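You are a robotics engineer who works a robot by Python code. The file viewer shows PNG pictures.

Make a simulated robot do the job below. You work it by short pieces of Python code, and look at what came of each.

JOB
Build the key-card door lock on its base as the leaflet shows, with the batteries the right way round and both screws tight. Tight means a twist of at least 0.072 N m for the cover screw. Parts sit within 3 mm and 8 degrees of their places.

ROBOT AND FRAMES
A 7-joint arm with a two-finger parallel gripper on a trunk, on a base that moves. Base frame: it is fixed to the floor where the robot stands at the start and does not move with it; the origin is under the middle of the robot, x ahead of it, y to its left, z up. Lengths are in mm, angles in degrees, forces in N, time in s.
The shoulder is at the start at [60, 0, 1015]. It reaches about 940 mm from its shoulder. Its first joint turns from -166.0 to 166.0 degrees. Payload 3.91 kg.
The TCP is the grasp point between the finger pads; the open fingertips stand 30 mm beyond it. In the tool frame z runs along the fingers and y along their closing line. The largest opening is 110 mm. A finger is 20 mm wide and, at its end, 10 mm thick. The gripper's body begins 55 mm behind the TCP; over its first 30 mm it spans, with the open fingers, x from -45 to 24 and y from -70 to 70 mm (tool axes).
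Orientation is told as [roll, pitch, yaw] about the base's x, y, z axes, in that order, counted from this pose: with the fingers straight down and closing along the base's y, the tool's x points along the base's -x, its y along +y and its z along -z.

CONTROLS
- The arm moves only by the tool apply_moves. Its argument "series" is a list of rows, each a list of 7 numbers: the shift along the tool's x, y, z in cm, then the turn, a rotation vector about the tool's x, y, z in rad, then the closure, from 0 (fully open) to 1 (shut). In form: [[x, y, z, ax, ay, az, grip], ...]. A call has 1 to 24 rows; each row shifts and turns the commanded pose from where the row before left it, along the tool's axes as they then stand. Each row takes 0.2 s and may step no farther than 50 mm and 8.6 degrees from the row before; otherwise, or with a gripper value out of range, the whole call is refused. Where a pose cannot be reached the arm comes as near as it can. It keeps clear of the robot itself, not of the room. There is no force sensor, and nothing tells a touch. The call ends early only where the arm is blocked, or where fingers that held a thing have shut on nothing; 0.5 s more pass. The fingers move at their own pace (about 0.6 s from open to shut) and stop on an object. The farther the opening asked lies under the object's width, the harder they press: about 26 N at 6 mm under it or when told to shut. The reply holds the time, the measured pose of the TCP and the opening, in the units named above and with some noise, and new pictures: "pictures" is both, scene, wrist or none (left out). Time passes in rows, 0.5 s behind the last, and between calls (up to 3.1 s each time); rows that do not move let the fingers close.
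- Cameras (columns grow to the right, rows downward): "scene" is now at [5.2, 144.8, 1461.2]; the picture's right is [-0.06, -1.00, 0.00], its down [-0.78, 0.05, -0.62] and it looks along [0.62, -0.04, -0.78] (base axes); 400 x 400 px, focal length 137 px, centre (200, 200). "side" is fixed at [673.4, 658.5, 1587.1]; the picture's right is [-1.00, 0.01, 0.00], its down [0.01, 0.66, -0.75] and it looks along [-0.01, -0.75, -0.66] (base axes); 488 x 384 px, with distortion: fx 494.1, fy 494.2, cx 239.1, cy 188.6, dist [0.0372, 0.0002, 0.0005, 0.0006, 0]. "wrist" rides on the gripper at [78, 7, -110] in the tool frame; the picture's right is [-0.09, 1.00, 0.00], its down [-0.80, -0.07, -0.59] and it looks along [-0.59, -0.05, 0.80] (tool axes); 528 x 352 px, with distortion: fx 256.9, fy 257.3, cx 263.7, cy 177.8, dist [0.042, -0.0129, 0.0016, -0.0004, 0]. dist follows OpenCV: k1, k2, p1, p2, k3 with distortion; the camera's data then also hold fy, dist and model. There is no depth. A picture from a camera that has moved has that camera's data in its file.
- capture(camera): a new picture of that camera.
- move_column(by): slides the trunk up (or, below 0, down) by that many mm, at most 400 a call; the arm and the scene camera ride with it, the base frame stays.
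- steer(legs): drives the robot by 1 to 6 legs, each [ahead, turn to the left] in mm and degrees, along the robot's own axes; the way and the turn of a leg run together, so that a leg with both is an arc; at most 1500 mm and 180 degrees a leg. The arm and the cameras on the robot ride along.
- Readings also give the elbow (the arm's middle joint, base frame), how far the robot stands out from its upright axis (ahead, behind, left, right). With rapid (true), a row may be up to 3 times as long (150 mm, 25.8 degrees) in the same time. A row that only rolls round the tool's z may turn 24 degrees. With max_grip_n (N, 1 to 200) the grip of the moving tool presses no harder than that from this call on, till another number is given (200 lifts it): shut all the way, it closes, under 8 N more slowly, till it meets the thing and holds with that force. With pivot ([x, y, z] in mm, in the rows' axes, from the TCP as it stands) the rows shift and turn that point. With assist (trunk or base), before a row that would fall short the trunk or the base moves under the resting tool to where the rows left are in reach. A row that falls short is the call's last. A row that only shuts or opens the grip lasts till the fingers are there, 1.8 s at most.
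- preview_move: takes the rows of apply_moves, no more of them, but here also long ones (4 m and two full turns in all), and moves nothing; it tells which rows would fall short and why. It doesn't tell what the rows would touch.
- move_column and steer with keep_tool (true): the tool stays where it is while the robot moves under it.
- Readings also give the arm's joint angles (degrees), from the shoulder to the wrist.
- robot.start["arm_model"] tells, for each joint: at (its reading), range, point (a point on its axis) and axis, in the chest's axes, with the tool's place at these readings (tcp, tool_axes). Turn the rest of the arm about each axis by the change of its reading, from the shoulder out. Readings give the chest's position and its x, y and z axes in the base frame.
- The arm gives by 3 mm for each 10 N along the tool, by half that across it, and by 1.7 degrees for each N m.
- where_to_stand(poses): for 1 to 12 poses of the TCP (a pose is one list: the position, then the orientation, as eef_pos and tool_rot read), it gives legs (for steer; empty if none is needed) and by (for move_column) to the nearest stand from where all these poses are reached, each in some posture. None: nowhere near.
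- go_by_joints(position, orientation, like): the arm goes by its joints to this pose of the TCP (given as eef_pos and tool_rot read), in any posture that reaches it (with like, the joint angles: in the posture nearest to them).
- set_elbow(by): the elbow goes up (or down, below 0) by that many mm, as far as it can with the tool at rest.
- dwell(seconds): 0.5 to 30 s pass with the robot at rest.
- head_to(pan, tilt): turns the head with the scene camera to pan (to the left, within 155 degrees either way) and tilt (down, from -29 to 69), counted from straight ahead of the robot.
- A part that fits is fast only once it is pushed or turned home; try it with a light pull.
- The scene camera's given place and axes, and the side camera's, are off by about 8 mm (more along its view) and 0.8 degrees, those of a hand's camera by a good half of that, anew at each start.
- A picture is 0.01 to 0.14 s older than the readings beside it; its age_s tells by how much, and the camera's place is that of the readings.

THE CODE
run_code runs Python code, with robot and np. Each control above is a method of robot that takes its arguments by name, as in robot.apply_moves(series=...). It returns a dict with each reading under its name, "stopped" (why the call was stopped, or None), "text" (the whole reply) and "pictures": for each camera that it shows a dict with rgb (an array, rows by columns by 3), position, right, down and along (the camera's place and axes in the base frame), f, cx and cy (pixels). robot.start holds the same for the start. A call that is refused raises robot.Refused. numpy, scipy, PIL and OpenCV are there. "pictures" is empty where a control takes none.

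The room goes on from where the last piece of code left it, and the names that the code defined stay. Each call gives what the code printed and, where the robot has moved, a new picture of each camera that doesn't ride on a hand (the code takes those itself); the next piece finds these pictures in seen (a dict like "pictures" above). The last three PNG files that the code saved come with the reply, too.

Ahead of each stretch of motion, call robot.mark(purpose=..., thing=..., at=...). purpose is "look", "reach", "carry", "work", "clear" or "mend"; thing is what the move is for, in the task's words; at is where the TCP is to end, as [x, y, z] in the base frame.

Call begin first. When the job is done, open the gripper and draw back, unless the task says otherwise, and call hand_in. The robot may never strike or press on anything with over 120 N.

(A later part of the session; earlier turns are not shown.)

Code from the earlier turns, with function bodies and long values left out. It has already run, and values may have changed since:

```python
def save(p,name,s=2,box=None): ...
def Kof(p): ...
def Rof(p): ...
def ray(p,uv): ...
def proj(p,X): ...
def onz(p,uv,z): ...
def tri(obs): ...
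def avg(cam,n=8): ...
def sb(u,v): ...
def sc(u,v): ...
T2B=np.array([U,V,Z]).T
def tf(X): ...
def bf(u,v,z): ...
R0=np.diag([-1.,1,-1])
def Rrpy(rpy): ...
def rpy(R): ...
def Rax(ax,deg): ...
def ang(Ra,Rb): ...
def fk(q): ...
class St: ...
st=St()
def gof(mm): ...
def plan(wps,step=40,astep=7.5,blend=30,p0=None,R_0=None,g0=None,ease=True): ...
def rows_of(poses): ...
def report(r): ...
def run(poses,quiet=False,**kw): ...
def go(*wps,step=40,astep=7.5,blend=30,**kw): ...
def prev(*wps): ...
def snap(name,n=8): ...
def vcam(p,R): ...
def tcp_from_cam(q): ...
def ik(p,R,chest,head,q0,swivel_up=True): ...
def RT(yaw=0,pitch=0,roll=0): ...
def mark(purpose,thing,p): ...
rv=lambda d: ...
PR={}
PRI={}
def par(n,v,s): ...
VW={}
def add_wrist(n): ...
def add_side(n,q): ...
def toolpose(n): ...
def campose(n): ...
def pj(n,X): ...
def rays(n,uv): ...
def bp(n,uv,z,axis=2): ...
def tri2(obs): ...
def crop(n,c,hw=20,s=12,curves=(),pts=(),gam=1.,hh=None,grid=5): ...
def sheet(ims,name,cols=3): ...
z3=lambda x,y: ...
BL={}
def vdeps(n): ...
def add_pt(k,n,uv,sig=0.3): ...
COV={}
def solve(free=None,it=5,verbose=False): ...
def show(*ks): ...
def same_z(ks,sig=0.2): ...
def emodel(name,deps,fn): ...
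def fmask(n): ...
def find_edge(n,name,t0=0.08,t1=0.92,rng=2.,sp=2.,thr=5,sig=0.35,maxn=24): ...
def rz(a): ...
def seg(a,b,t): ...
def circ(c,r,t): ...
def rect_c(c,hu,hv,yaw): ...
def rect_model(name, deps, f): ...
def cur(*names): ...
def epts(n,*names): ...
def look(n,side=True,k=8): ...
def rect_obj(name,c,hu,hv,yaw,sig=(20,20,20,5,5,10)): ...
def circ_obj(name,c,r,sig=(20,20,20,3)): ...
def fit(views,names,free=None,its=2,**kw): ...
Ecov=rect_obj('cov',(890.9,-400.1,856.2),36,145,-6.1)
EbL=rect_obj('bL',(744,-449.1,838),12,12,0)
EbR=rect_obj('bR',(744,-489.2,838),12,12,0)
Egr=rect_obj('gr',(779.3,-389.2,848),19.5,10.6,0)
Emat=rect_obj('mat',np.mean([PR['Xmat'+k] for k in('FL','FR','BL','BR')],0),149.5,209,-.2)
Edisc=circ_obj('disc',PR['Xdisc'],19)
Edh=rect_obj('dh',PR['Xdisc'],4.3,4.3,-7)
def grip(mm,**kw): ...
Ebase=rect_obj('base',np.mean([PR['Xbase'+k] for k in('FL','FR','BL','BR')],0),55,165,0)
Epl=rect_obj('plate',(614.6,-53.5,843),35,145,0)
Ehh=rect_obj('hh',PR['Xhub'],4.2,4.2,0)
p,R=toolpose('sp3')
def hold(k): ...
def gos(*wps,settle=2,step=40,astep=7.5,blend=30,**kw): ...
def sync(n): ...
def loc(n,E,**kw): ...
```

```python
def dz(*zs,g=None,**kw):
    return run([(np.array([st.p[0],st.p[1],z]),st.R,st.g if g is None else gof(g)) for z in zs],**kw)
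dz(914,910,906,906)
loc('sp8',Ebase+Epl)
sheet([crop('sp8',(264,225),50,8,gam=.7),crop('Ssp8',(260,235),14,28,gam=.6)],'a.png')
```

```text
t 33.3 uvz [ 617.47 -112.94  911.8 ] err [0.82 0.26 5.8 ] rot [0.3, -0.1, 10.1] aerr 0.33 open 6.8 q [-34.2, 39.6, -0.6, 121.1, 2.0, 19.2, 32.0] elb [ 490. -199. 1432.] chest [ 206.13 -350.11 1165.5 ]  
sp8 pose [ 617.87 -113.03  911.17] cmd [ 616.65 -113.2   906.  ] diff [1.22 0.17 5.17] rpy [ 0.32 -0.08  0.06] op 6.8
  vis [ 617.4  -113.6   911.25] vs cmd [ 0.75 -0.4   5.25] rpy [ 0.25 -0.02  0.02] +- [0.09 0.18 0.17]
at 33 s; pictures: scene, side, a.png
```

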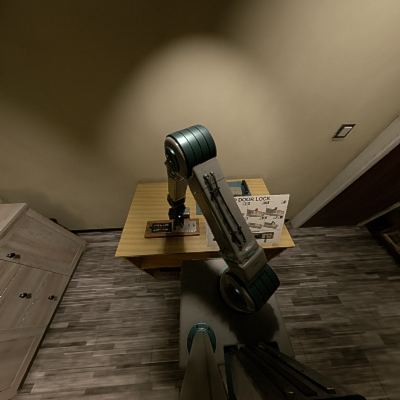

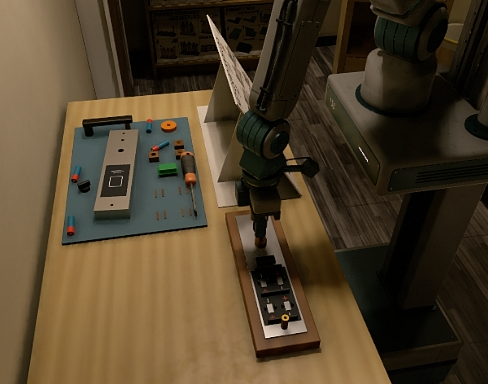

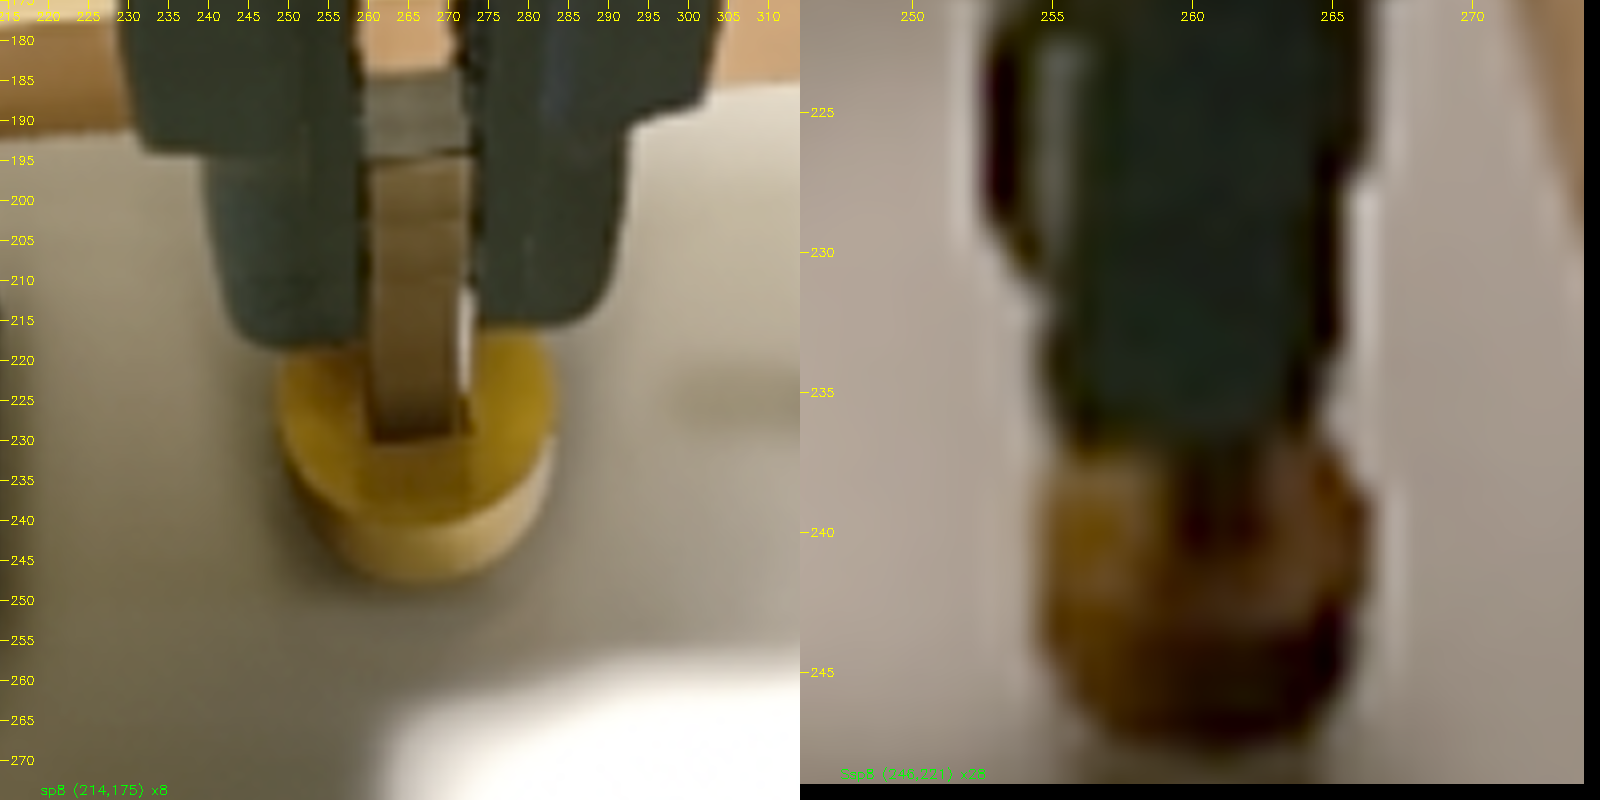

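```python
print(robot.preview_move(series=[[0,0,-120,0,0,0,1]]))
print(robot.preview_move(series=[[0,0,0,0,0,0,1]]))
print(st.last['text'])
```

```text
{'stopped': None, 'text': 'would fall short: row 1 (row 1: joint 6 at its end (1 is at the shoulder); short by 602.0 mm and 0.0 degrees; no clear posture reaches the last pose from here; with assist the robot looks for a place from which the rows are in reach)', 'would fall short': 'row 1 (row 1: joint 6 at its end (1 is at the shoulder); short by 602.0 mm and 0.0 degrees; no clear posture reaches the last pose from here; with assist the robot looks for a place from which the rows are in reach)', 'pictures': {}}
{'stopped': None, 'text': 'every row is in reach', 'every row is in reach': '', 'pictures': {}}
time_s: 33.3
eef_pos: [627.7, -4.0, 911.8]
tool_rot: [0.3, -0.1, 10.1]
opening: 6.8
joint angles: [-34.2, 39.6, -0.6, 121.1, 2.0, 19.2, 32.0]
elbow: [517.4, -110.6, 1432.4]
joints allow a turn about the tool's z of: [200.0, -270.0]
trunk travel left (down, up): [-610.0, 0.0]
robot x, y, heading: [265.2, -307.0, 10.3]
stands out: [469.0, 259.0, 291.0, 258.0]
chest position: [263.8, -309.0, 1165.5]
chest axes: [[0.984, 0.178, 0.0007], [-0.178, 0.984, 0.0002], [-0.0007, -0.0004, 1.0]]
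head pan, tilt: [-3.6, 51.6]
at 33 s; pictures: scene, side
```

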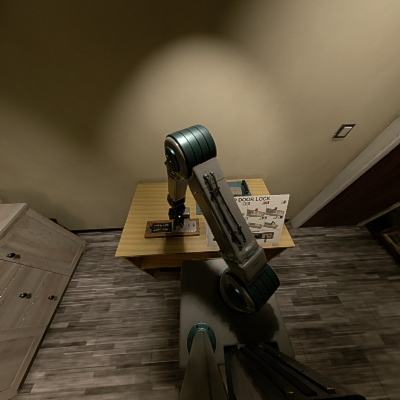

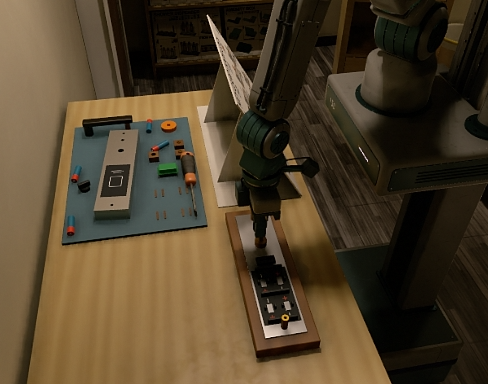

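```python
dz(910,913.3,913.3)
loc('sp9',Ebase+Epl)
print(st.last['chest axes'])
sheet([crop('sp9',(264,225),50,8,gam=.7),crop('Ssp9',(260,235),14,28,gam=.6)],'a.png')
```

```text
t 34.1 uvz [ 618.11 -111.02  912.6 ] err [ 1.46  2.18 -0.7 ] rot [0.1, 0.2, 10.0] aerr 0.22 open 6.8 q [-34.3, 39.3, -0.7, 120.9, 2.0, 19.9, 32.1] elb [ 489. -198. 1436.] chest [ 206.71 -349.71 1164.9 ]  
sp9 pose [ 618.37 -112.08  913.07] cmd [ 616.65 -113.2   913.3 ] diff [ 1.72  1.12 -0.23] rpy [ 0.06  0.19 -0.01] op 6.8
  vis [ 618.26 -113.39  911.95] vs cmd [ 1.61 -0.19 -1.35] rpy [-0.13  0.3  -0.14] +- [0.09 0.18 0.17]
[[0.984, 0.178, 0.0002], [-0.178, 0.984, -0.0001], [-0.0002, 0.0001, 1.0]]
at 34 s; pictures: scene, side, a.png
```

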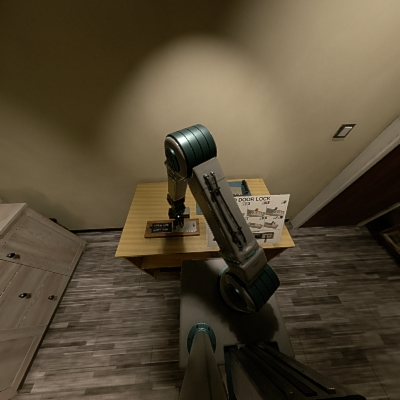

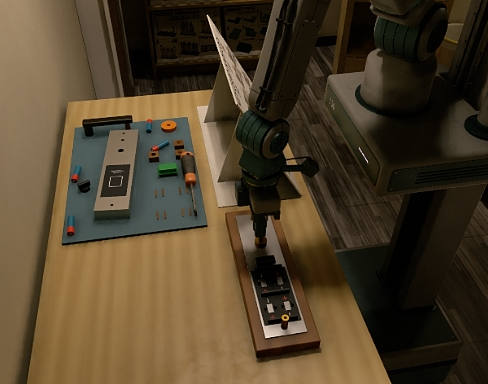

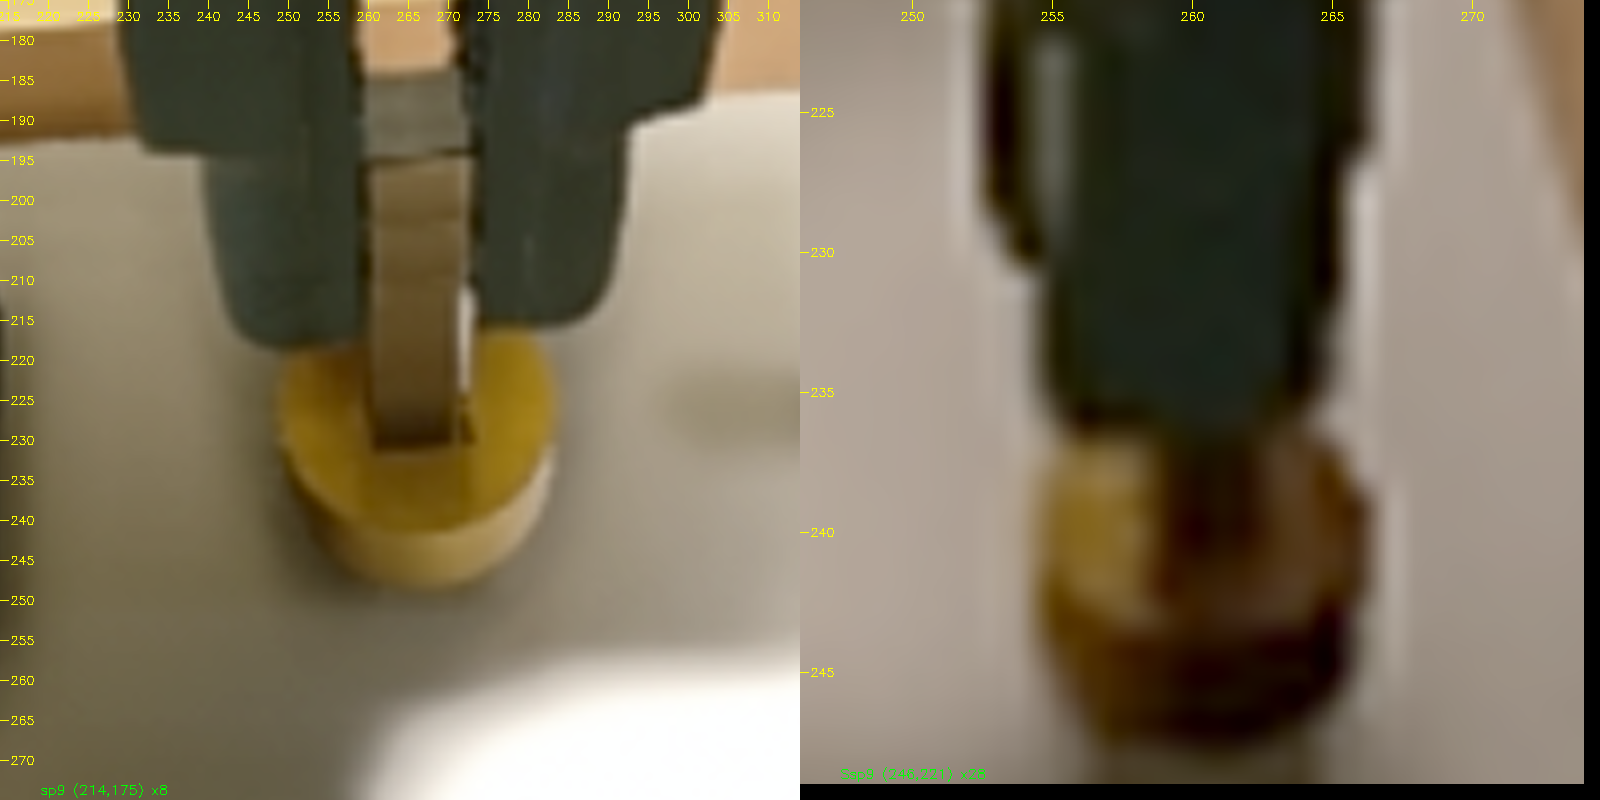

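```python
print('cam ext',bp('Ssp4',[(313.5,131),(300,120),(302,143)],-112,1)-toolpose('sp4')[0])
print('wrist ext',bp('Ssp4',[(226,90),(282,100),(231,130),(277,130)],-119,1)-toolpose('sp4')[0])
print('tri',bp('S0',[(217.5,181.5),(204,122)],823))
mark('clear','spindle',bf(622,-113,965))
dz(910.5);dz(910.5,g=24)
go((bf(617,-113.2,945),RT(),30,20),(bf(655,-113,975),RT(),60))
loc('sp10',Ebase+Epl)
sheet([crop('sp10',(264,280),70,6,gam=.7),crop('Ssp10',(260,230),21,20,gam=.6)],'a.png')
```

```text
cam ext [[-100.81    7.05  124.45]
 [ -75.44    7.05  149.21]
 [ -83.13    7.05  102.14]]
wrist ext [[ 44.03   0.05 212.68]
 [-44.86   0.05 185.66]
 [ 36.88   0.05 138.66]
 [-40.     0.05 129.19]]
tri [[ 666.88 -340.77  823.  ]
 [ 666.07 -592.14  823.  ]]
t 34.5 uvz [ 617.81 -113.91  910.9 ] err [ 1.16 -0.71  0.4 ] rot [0.1, 0.2, 10.0] aerr 0.22 open 6.8 q [-34.1, 39.5, -0.6, 121.0, 2.0, 19.6, 32.0] elb [ 490. -196. 1434.] chest [ 206.62 -349.69 1165.2 ]  
t 35.1 uvz [ 619.4  -113.48  910.  ] err [ 2.75 -0.28 -0.5 ] rot [0.1, 0.3, 10.0] aerr 0.32 open 24.1 q [-34.0, 39.7, -0.6, 120.8, 2.0, 19.6, 31.9] elb [ 489. -198. 1436.] chest [ 206.83 -349.63 1165.1 ]  
t 36.2 uvz [ 656.4  -114.42  975.2 ] err [ 1.4  -1.42  0.2 ] rot [0.1, -0.2, 10.0] aerr 0.22 open 59.7 q [-31.8, 33.6, -1.2, 115.2, 1.4, 31.0, 29.9] elb [ 475. -223. 1461.] chest [ 207.01 -349.76 1165.1 ]  
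sp10 pose [ 657.3  -113.94  975.43] cmd [ 655. -113.  975.] diff [ 2.3  -0.94  0.43] rpy [ 0.13 -0.24  0.  ] op 59.7
  vis [ 657.34 -114.13  975.46] vs cmd [ 2.34 -1.13  0.46] rpy [ 0.08 -0.25  0.04] +- [0.19 0.22 0.14]
at 36 s; pictures: scene, side, a.png
```

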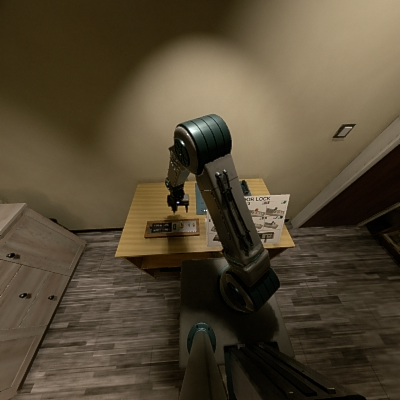

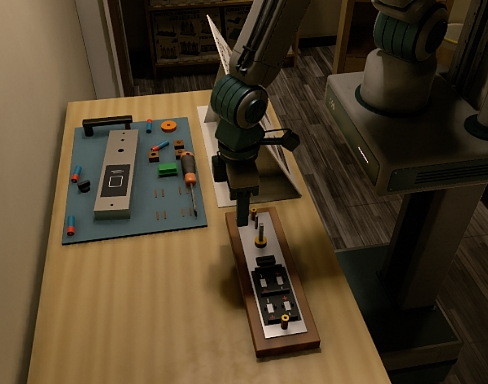

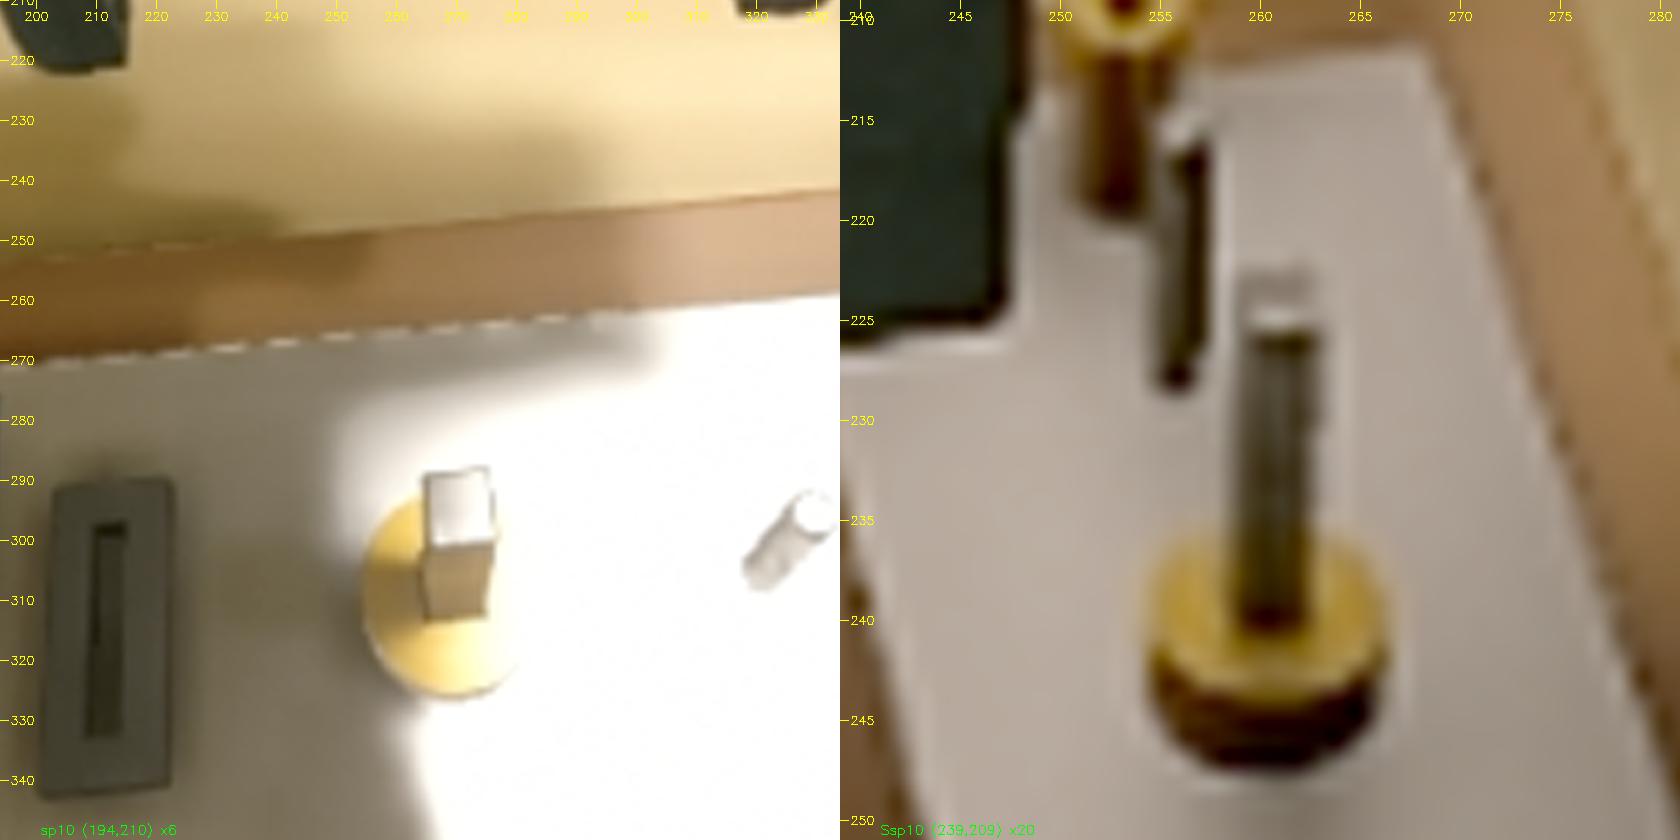

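```python
st.p=st.p+bf(2.4,-.3,0)
CH=bf(206.5,-349.7,1165.3);HEAD=10.23
def _tri_pts(a,b,c,n=30): return [a+(b-a)*i/n+(c-a)*j/n for i in range(n+1) for j in range(n+1-i)]
LP=[np.array([484+150*s,v,824+261*s]) for s in np.linspace(0,1,40) for v in np.linspace(-259,-680,55)]
for v in(-341,-592): LP+=_tri_pts(np.array([484,v,824.]),np.array([668,v,824.]),np.array([614,v,1050.]))
LP=np.array(LP)
from scipy.spatial import cKDTree
LT=cKDTree(LP)
HB=np.array([(x,y,z) for x in(-45,-10,24) for y in np.linspace(-70,70,8) for z in(-55,-85,-115)]+[(x,y,z) for x in(50,75,102) for y in(-22,7,36) for z in(-100,-125,-150)]+[(x,y,z) for x in(-65,-45) for y in(-30,0,30) for z in(-55,-90,-130)]+[(0,y,z) for y in(-45,0,45) for z in(30,0,-30)])
def clear(poses,extra=None,every=1):
    q=np.array(st.last['joint angles']);out=[]
    for p,R,g in poses[::-1][::every][::-1]:
        q,e,pts=ik(p,R,CH,HEAD,q);pts=tf(pts);S_,E_,W_=pts[1],pts[3],pts[5];t=np.linspace(0,1,25)
        hb=HB if extra is None else np.r_[HB,extra]
        out.append((LT.query(tf(p+hb@R.T))[0].min(),LT.query(seg(W_,tf(p+R@[0,0,-120]),t))[0].min()-58,LT.query(np.r_[seg(E_,W_,t),seg(S_,E_,t)])[0].min()-55,e,*q))
    out=np.array(out);print('min clearance hand/wrist/arm',out[:,:3].min(0).round(),'ik err',out[:,3].max().round(2),'q end',out[-1,4:].round(),'q7',out[:,10].min().round(),out[:,10].max().round(),'q6min',out[:,9].min().round(),'q4min',out[:,7].min().round());return out
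par('Xsp2',(614.5,-113.6,900),50);add_pt('sp2','sp10',(270.4,294.3));add_pt('sp2','Ssp10',(260.7,223.8));solve(['Xsp2']);show('Xsp2','disc','dh')
Rd=RT(-8.8)
ps=plan([(bf(790,-190,985),None,62),(bf(790,-500,950),Rd,62),(bf(765,-576,905),Rd,62)],blend=70)
o=clear(ps+[(bf(763,-576,857),Rd,0)])
```

```text
Xsp2 [ 614.74 -113.62  900.65] +- [0.22 0.2  0.81]
disc [ 763.08 -576.27  836.7    20.11] +- [0.42 0.42 0.73 0.06]
dh [ 763.01 -575.93  837.36    4.27    4.24   -8.75] +- [0.43 0.48 0.83 0.08 0.09 1.9 ]
min clearance hand/wrist/arm [24. 71. 39.] ik err 0.0 q end [ 25.  56.  -0.  94.   0.  30. -16.] q7 -16.0 29.0 q6min 30.0 q4min 94.0
at 36 s; pictures: none, as the robot has not moved
```

```python
mark('reach','orange disc',bf(763,-576,858))
run(ps+[ps[-1]])
Emt=Emat+Ecov+EbL+EbR
loc('d1',Emat[:2]+Ecov[:2]+EbL+EbR+Edisc+Egr)
sheet([crop('d1',(264,236),200,4,hh=116,curves=cur(*Emt,*Edisc,*Edh))],'a.png')
```

```text
t 39.6 uvz [ 760.88 -580.34  905.2 ] err [-4.12 -4.34  0.2 ] rot [-0.1, 0.1, 1.3] aerr 0.17 open 63.0 q [24.2, 50.3, -1.3, 95.3, 1.5, 34.3, -17.3] elb [ 556. -484. 1379.] chest [ 207.06 -350.07 1165.2 ]  
d1 pose [ 761.81 -580.27  905.75] cmd [ 765. -576.  905.] diff [-3.19 -4.27  0.75] rpy [-0.11  0.03 -8.73] op 63.0
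  vis [ 762.81 -579.51  905.68] vs cmd [-2.19 -3.51  0.68] rpy [-0.09  0.11 -8.69] +- [0.1  0.09 0.12]
at 40 s; pictures: scene, side, a.png
```

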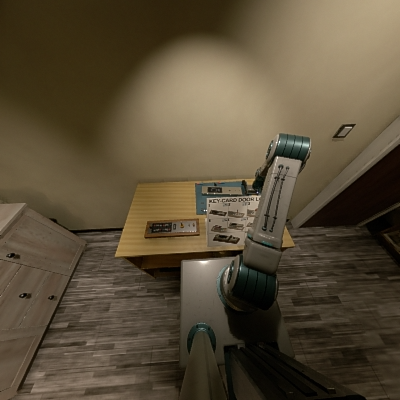

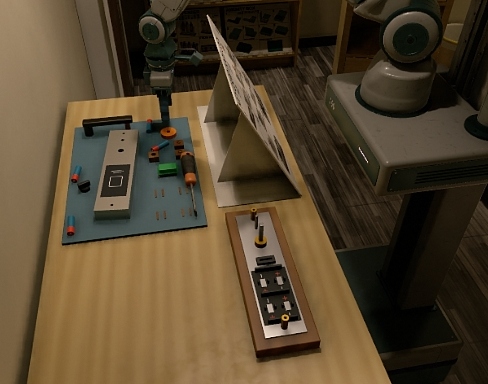

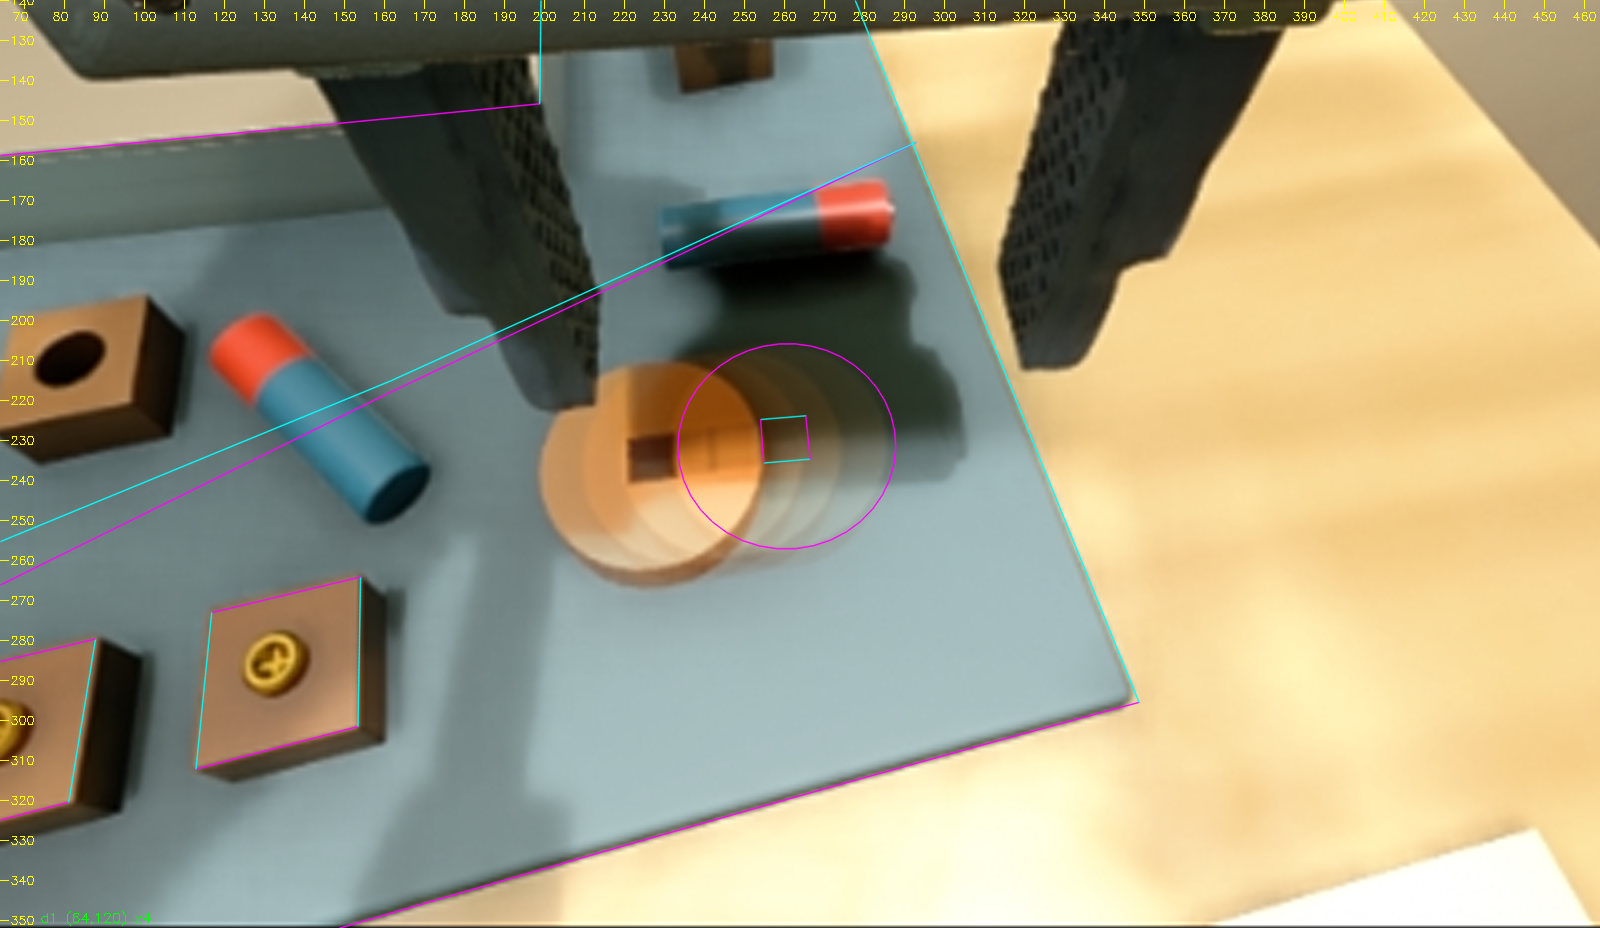

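```python
for k in list(BL):
    if k[0]=='d1': BL.pop(k)
loc('d2',Emat[:2]+Ecov[:1]+EbL+EbR)
c=bp('d2',(226.8,234.5),837);print(c)
Ed2=circ_obj('disc2',c,20.1,(20,20,.3,.3));Edh2=rect_obj('dh2',c,4.25,4.25,-8.8,(20,20,.3,.3,.3,10))
fit(['d2'],Ed2,free=['disc2'],rng=1.5);fit(['d2'],Edh2,free=['dh2'],rng=1.2,t0=.18,t1=.82,sp=1,thr=3);show('disc2','dh2')
sheet([crop('d2',(228,236),40,10,curves=cur(*Ed2,*Edh2)),crop('Sd2',(160,140),40,10,curves=cur(*Ed2),gam=.7)],'a.png')
sheet([crop('d2',(227,235),12,30,pts=epts('d2',*Edh2),gam=.7),crop('sp1',PR['dh'][:3],12,30,gam=.7)],'b.png')
```

```text
d2 pose [ 761.82 -580.24  905.78] cmd [ 765. -576.  905.] diff [-3.18 -4.24  0.78] rpy [-0.12  0.03 -8.73] op 63.0
  vis [ 762.87 -579.36  905.72] vs cmd [-2.13 -3.36  0.72] rpy [-0.11  0.09 -8.68] +- [0.1  0.09 0.12]
[ 765.41 -551.33  837.  ]
disc2 [ 765.41 -551.34  836.99   20.04] +- [0.16 0.08 0.3  0.07]
dh2 [ 765.46 -551.28  837.      4.32    4.3    -6.3 ] +- [0.15 0.07 0.3  0.07 0.07 1.55]
at 40 s; pictures: a.png, b.png
```

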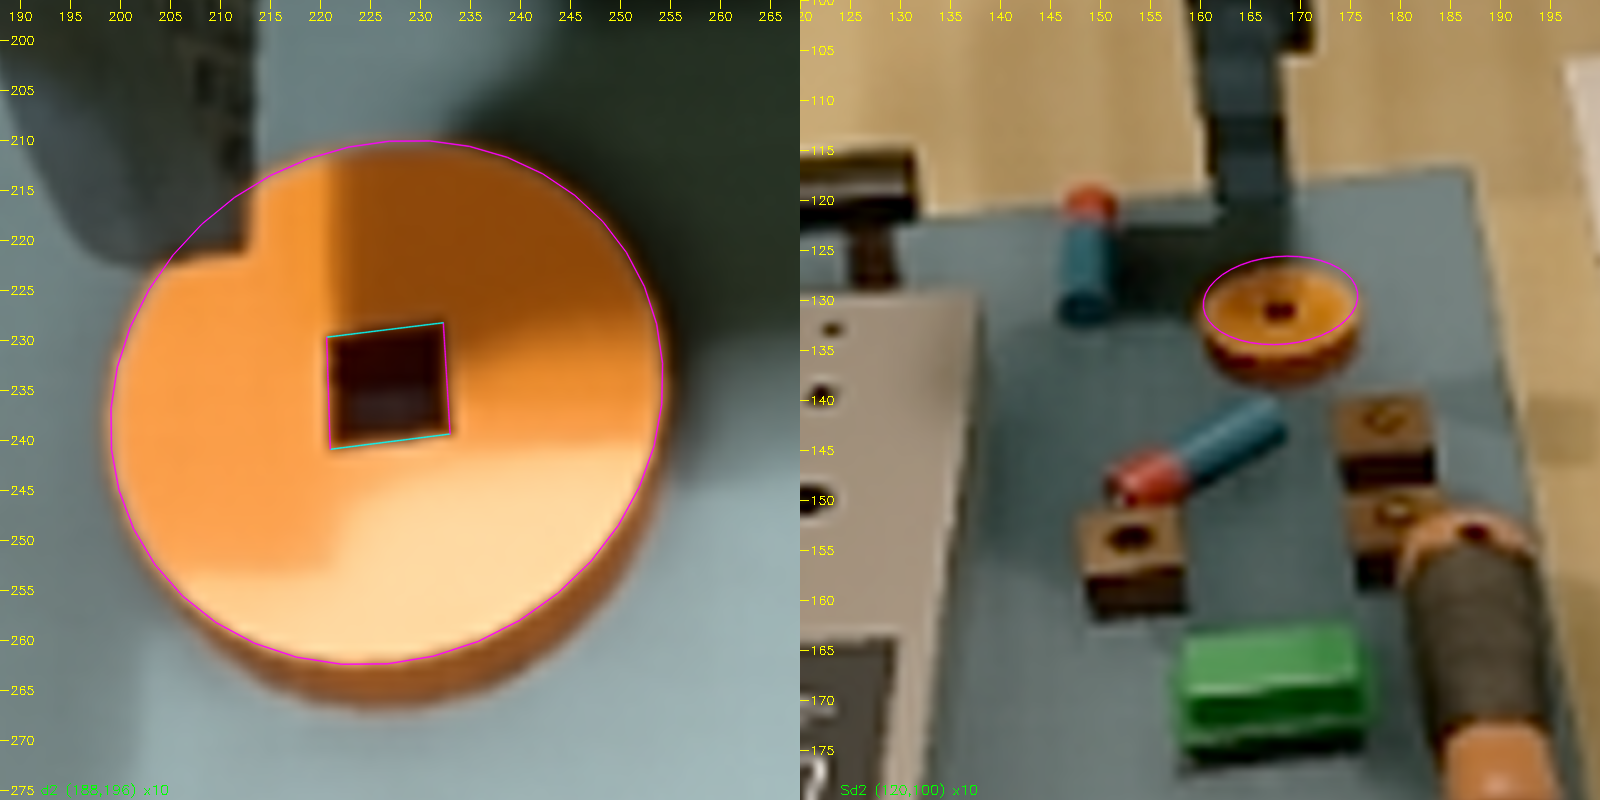

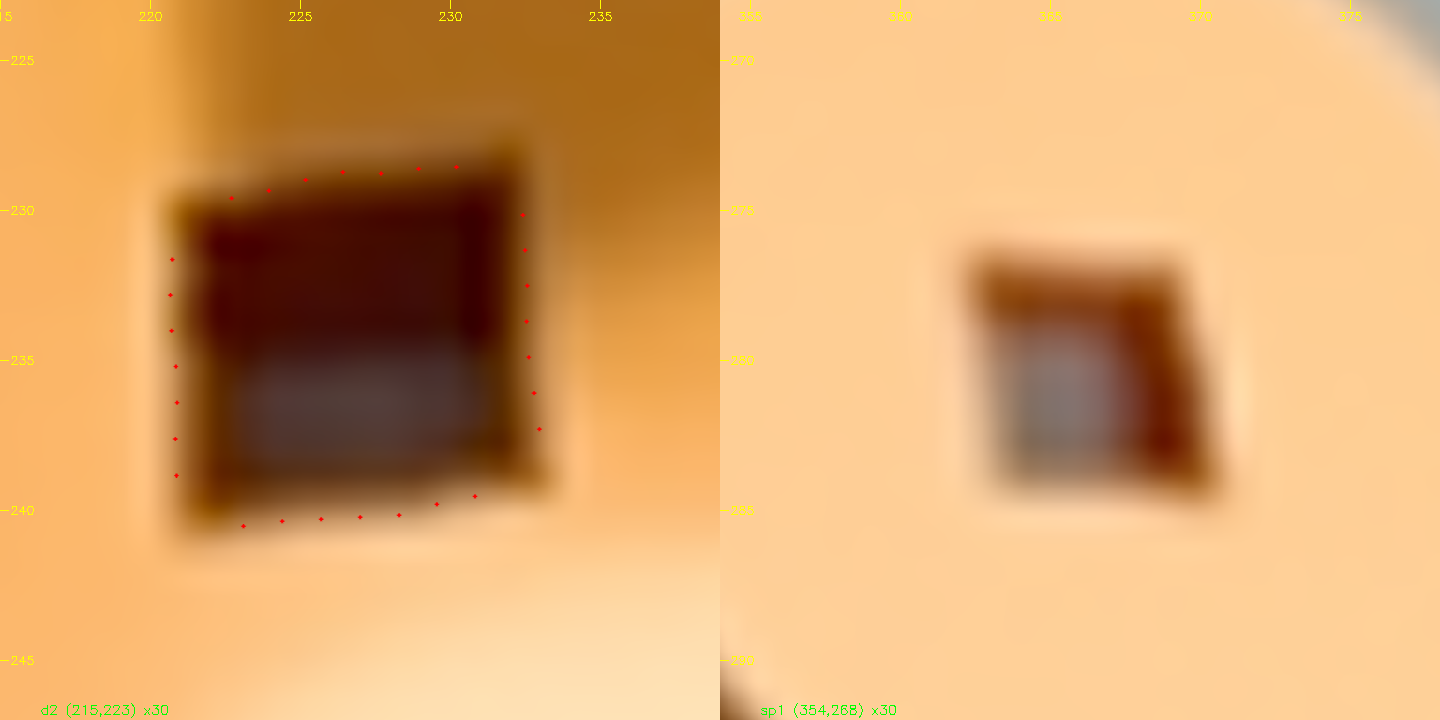

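```python
PRI['disc2'][1][2]=5
fit(['d2','Sd2'],Ed2,free=['disc2'],rng=1.5);show('disc2')
PRI['dh2'][0][2]=PR['disc2'][2];solve(['dh2']);show('dh2')
print('batB end',bp('d2',[(171.5,238),(157,250.5)],831.7),bp('sp2',[(351.5,275.5),(339.5,288.5),(291.5,238.5),(303,228)],831.7))
c=PR['disc2'][:3];print(rect_c(c+rz(-6.5)@[0,30,0],10,5,-6.5))
```

```text
disc2 [ 766.79 -551.19  833.77   20.36] +- [0.16 0.08 0.31 0.07]
dh2 [ 766.9  -551.12  833.77    4.4     4.38   -6.29] +- [0.15 0.07 0.3  0.07 0.07 1.55]
batB end [[ 774.99 -510.82  831.7 ]
 [ 767.92 -500.49  831.7 ]] [[ 776.07 -511.63  831.7 ]
 [ 767.98 -500.35  831.7 ]
 [ 808.36 -471.48  831.7 ]
 [ 816.6  -482.49  831.7 ]]
[[ 760.81 -515.28  833.77]
 [ 759.68 -525.21  833.77]
 [ 779.55 -527.48  833.77]
 [ 780.68 -517.54  833.77]
 [ 760.81 -515.28  833.77]]
at 40 s; pictures: none, as the robot has not moved
```

```python
Rd=RT(-6.8)
mark('reach','orange disc',bf(766.4,-551.2,856.5))
gos((bf(766.4,-551.2,873),Rd,50),step=20,settle=1)
Ed=Emat[:2]+Ecov[:1]+EbL+EbR
p=loc('d3',Ed)
sheet([crop('d3',(250,226),90,6,hh=70,curves=cur(*Ed2,*Edh2))],'a.png')
```

```text
t 41.3 uvz [ 765.42 -552.91  873.7 ] err [-0.98 -1.71  0.7 ] rot [-0.2, 0.1, 3.3] aerr 0.25 open 48.9 q [21.7, 53.4, -1.0, 96.1, 1.1, 30.4, -16.4] elb [ 571. -471. 1363.] chest [ 206.99 -349.86 1165.1 ]  
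d3 pose [ 765.43 -553.07  873.21] cmd [ 766.4 -551.2  873. ] diff [-0.97 -1.87  0.21] rpy [-0.2   0.05 -6.63] op 48.9
  vis [ 765.6  -553.42  873.28] vs cmd [-0.8  -2.22  0.28] rpy [-0.18  0.09 -6.54] +- [0.08 0.06 0.1 ]
at 41 s; pictures: scene, side, a.png
```

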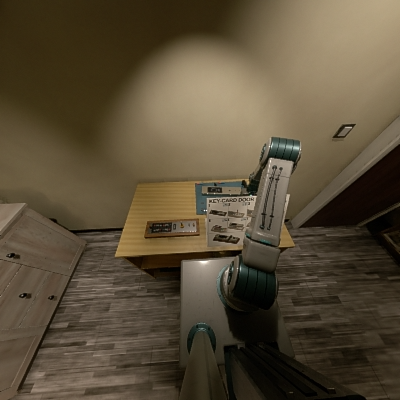

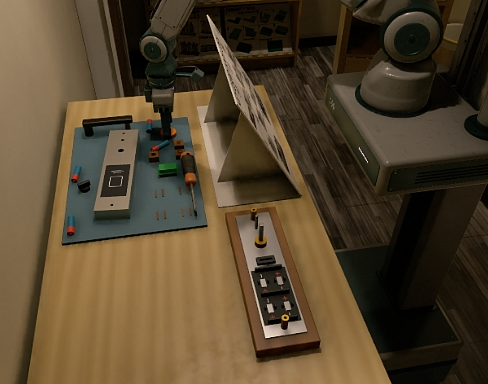

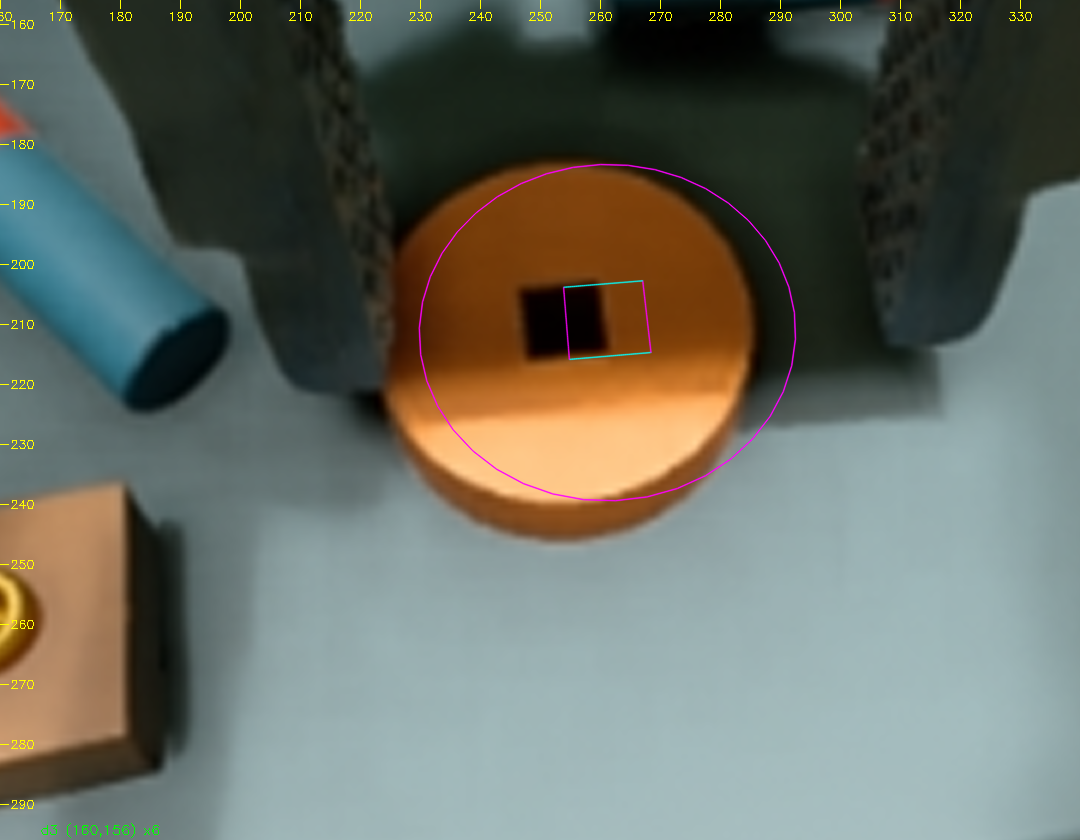

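```python
p=loc('d4',Ed)
c=bp('d3',(254,209.3),836.5)
Ed3=circ_obj('disc3',c,20.1,(20,20,3,.3));Edh3=rect_obj('dh3',c,4.3,4.3,-6.8,(20,20,.3,.3,.3,10))
fit(['d3','d4'],Ed3,free=['disc3'],rng=1.5);fit(['d3','d4'],Edh3,free=['dh3'],rng=1.2,t0=.18,t1=.82,sp=1,thr=3);show('disc3','dh3')
print((np.array([776,-511.5,0])-PR['disc3'][:3])@rz(-6.8))
sheet([crop('d4',(250,226),70,6,curves=cur(*Ed3,*Edh3)),crop('Sd4',(165,135),21,20,curves=cur(*Ed3),gam=.7)],'a.png')
```

```text
d4 pose [ 765.43 -553.07  873.21] cmd [ 766.4 -551.2  873. ] diff [-0.97 -1.87  0.21] rpy [-0.2   0.05 -6.63] op 48.9
  vis [ 765.6  -553.41  873.27] vs cmd [-0.8  -2.21  0.27] rpy [-0.18  0.09 -6.54] +- [0.08 0.07 0.1 ]
disc3 [ 766.2  -546.32  836.6    20.11] +- [0.95 0.13 1.77 0.24]
dh3 [ 766.21 -546.35  836.5     4.31    4.29   -4.4 ] +- [0.17 0.05 0.3  0.05 0.04 0.98]
[   5.6    35.74 -836.6 ]
at 41 s; pictures: a.png
```

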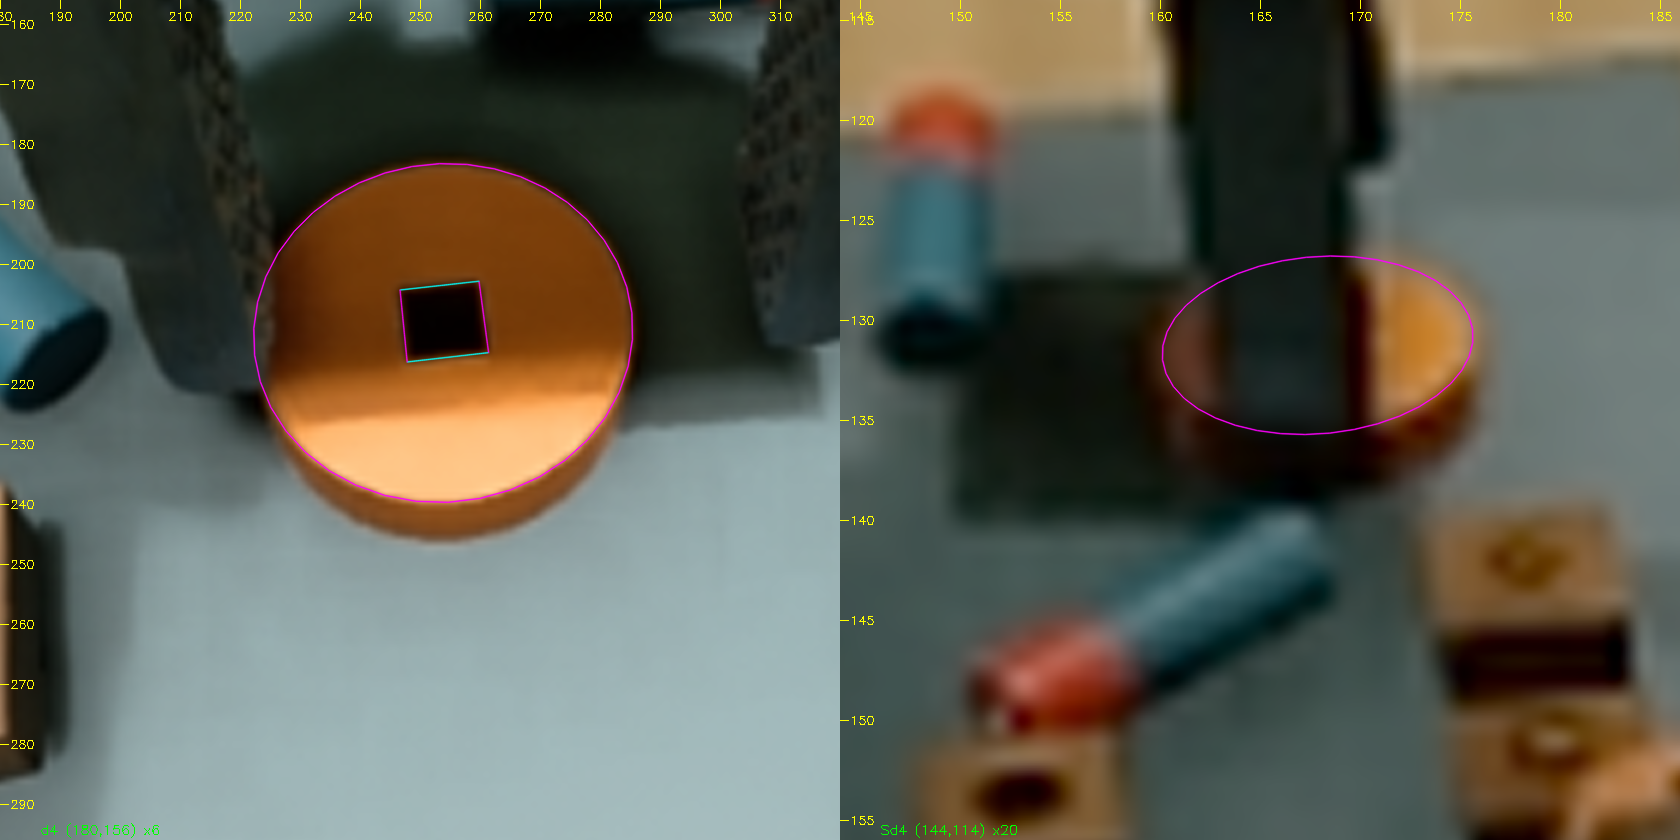

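```python
Rd=RT(-4.6);g=st.g
mark('reach','orange disc',bf(766.4,-546.8,857))
run([(bf(766.5,-547.2,871),Rd,g),(bf(766.5,-546.8,867),Rd,g),(bf(766.5,-546.8,861),Rd,g),(bf(766.5,-546.6,857),Rd,g),(bf(766.5,-546.6,857),Rd,1.)])
p=loc('d5',Ed)
def tview(n):
    t='T'+n;VW[t]=dict(VW[n]);VW[t]['p']=np.zeros(3);VW[t]['R']=R0.copy();par('dp_'+t,[0,0,0],1e-3);par('dr_'+t,[0,0,0],1e-3);return t
t=tview('d5');c=bp(t,(265.5,198),836.6-p[2]);print(c)
EdT=circ_obj('discT',c,20.1,(20,20,.1,.3));EdhT=rect_obj('dhT',c,4.3,4.3,0,(20,20,.1,.3,.3,10))
fit([t],EdT,free=['discT'],rng=2.5);PR['dhT'][:2]=PR['discT'][:2];fit([t],EdhT,free=['dhT'],rng=1.2,t0=.18,t1=.82,sp=1,thr=3);show('discT','dhT')
sheet([crop(t,(250,210),70,7,curves=cur(*EdT,*EdhT))],'a.png')
```

```text
t 43.0 uvz [ 764.2  -545.39  858.5 ] err [-2.3   1.21  1.5 ] rot [0.0, 0.0, 5.5] aerr 0.10 open 38.7 q [21.7, 55.2, -0.3, 95.9, 0.6, 28.9, -17.5] elb [ 577. -472. 1351.] chest [ 206.73 -349.61 1165.1 ]  
d5 pose [ 765.05 -546.25  858.64] cmd [ 766.5 -546.6  857. ] diff [-1.45  0.35  1.64] rpy [ 0.01 -0.06 -4.52] op 38.7
  vis [ 765.8  -546.79  858.06] vs cmd [-0.7  -0.19  1.06] rpy [ 0.01 -0.04 -4.5 ] +- [0.06 0.05 0.08]
[ -1.5   -0.1  -21.46]
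discT [  0.56  -0.1  -21.46  20.14] +- [0.09 0.11 0.1  0.06]
dhT [  0.58  -0.07 -21.46   4.36   4.28  -0.95] +- [0.08 0.06 0.1  0.06 0.06 1.31]
at 43 s; pictures: scene, side, a.png
```

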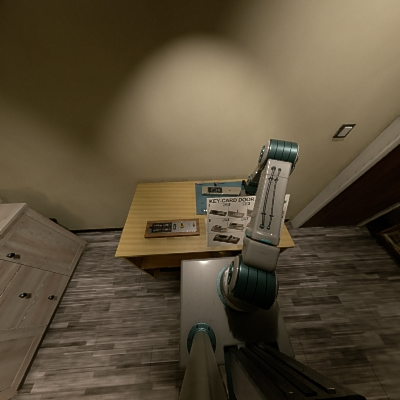

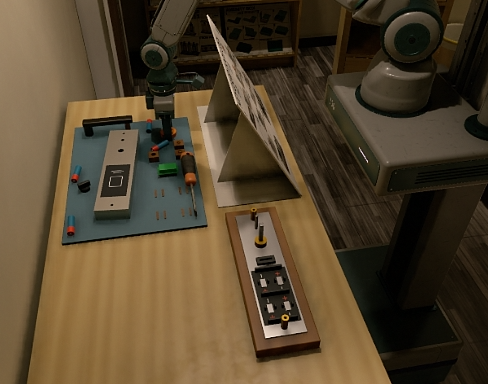

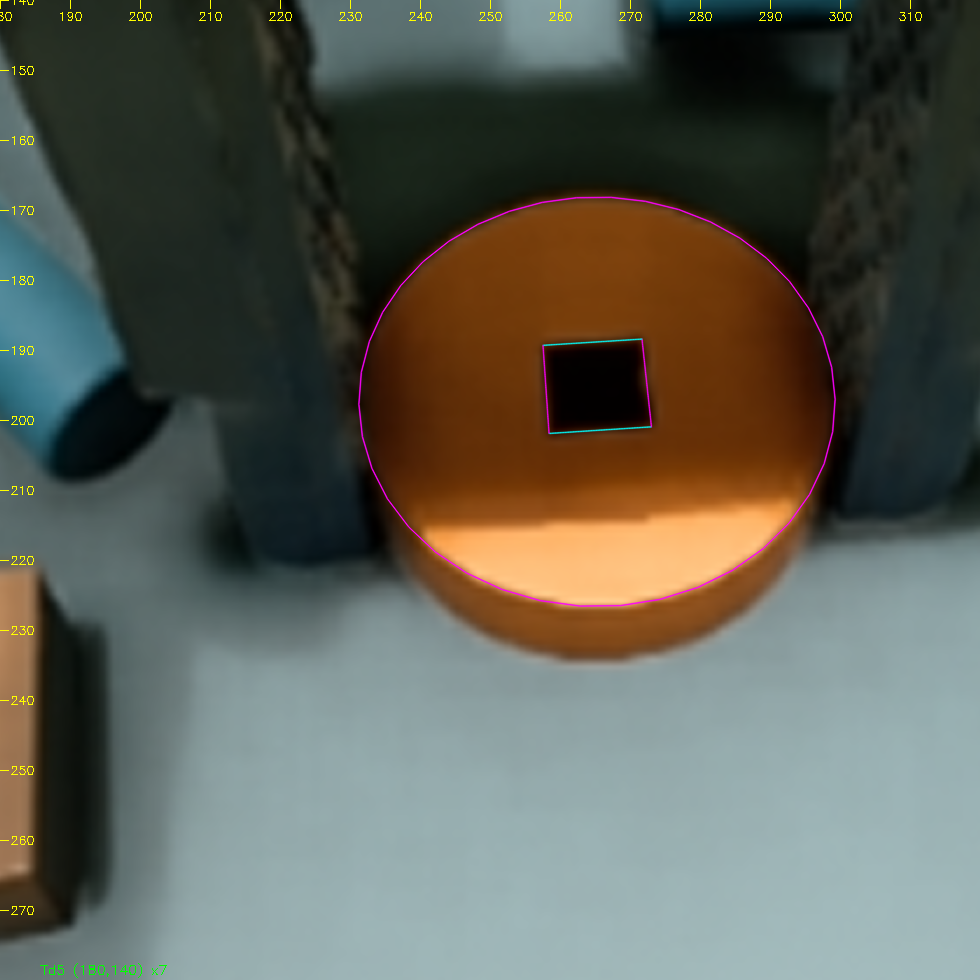

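```python
mark('carry','orange disc',bf(614.1,-113.5,890.5))
ps=plan([(bf(768,-547,900),None,0,25),(bf(790,-470,950),None,0),(bf(785,-185,965),RT(.2),0),(bf(640,-114,958),RT(.4),0),(bf(614.1,-113.5,941),RT(.4),0,15)],blend=60)
clear(ps,every=2)
run(ps+[ps[-1]]*2)
Eb=Ebase+Epl
p=loc('d6',Eb)
t=tview('d6')
sheet([crop(t,(264,215),60,7,curves=cur(*EdT,*EdhT)),crop('Sd6',(260,225),21,20,gam=.7)],'a.png')
```

```text
min clearance hand/wrist/arm [42. 75. 49.] ik err 0.0 q end [-34.  35.  -0. 122.   0.  23.  34.] q7 -17.0 34.0 q6min 23.0 q4min 96.0
t 47.4 uvz [ 612.11 -113.41  941.4 ] err [-1.99  0.09  0.4 ] rot [0.2, 0.1, 10.6] aerr 0.30 open 38.7 q [-35.0, 34.9, -1.3, 122.4, 2.7, 22.7, 31.0] elb [ 470. -209. 1457.] chest [ 207.03 -349.66 1165.1 ]  
d6 pose [ 612.46 -114.24  941.12] cmd [ 614.1 -113.5  941. ] diff [-1.64 -0.74  0.12] rpy [0.23 0.1  0.58] op 38.7
  vis [ 612.5  -114.39  941.7 ] vs cmd [-1.6  -0.89  0.7 ] rpy [0.21 0.13 0.62] +- [0.12 0.21 0.14]
at 47 s; pictures: scene, side, a.png
```

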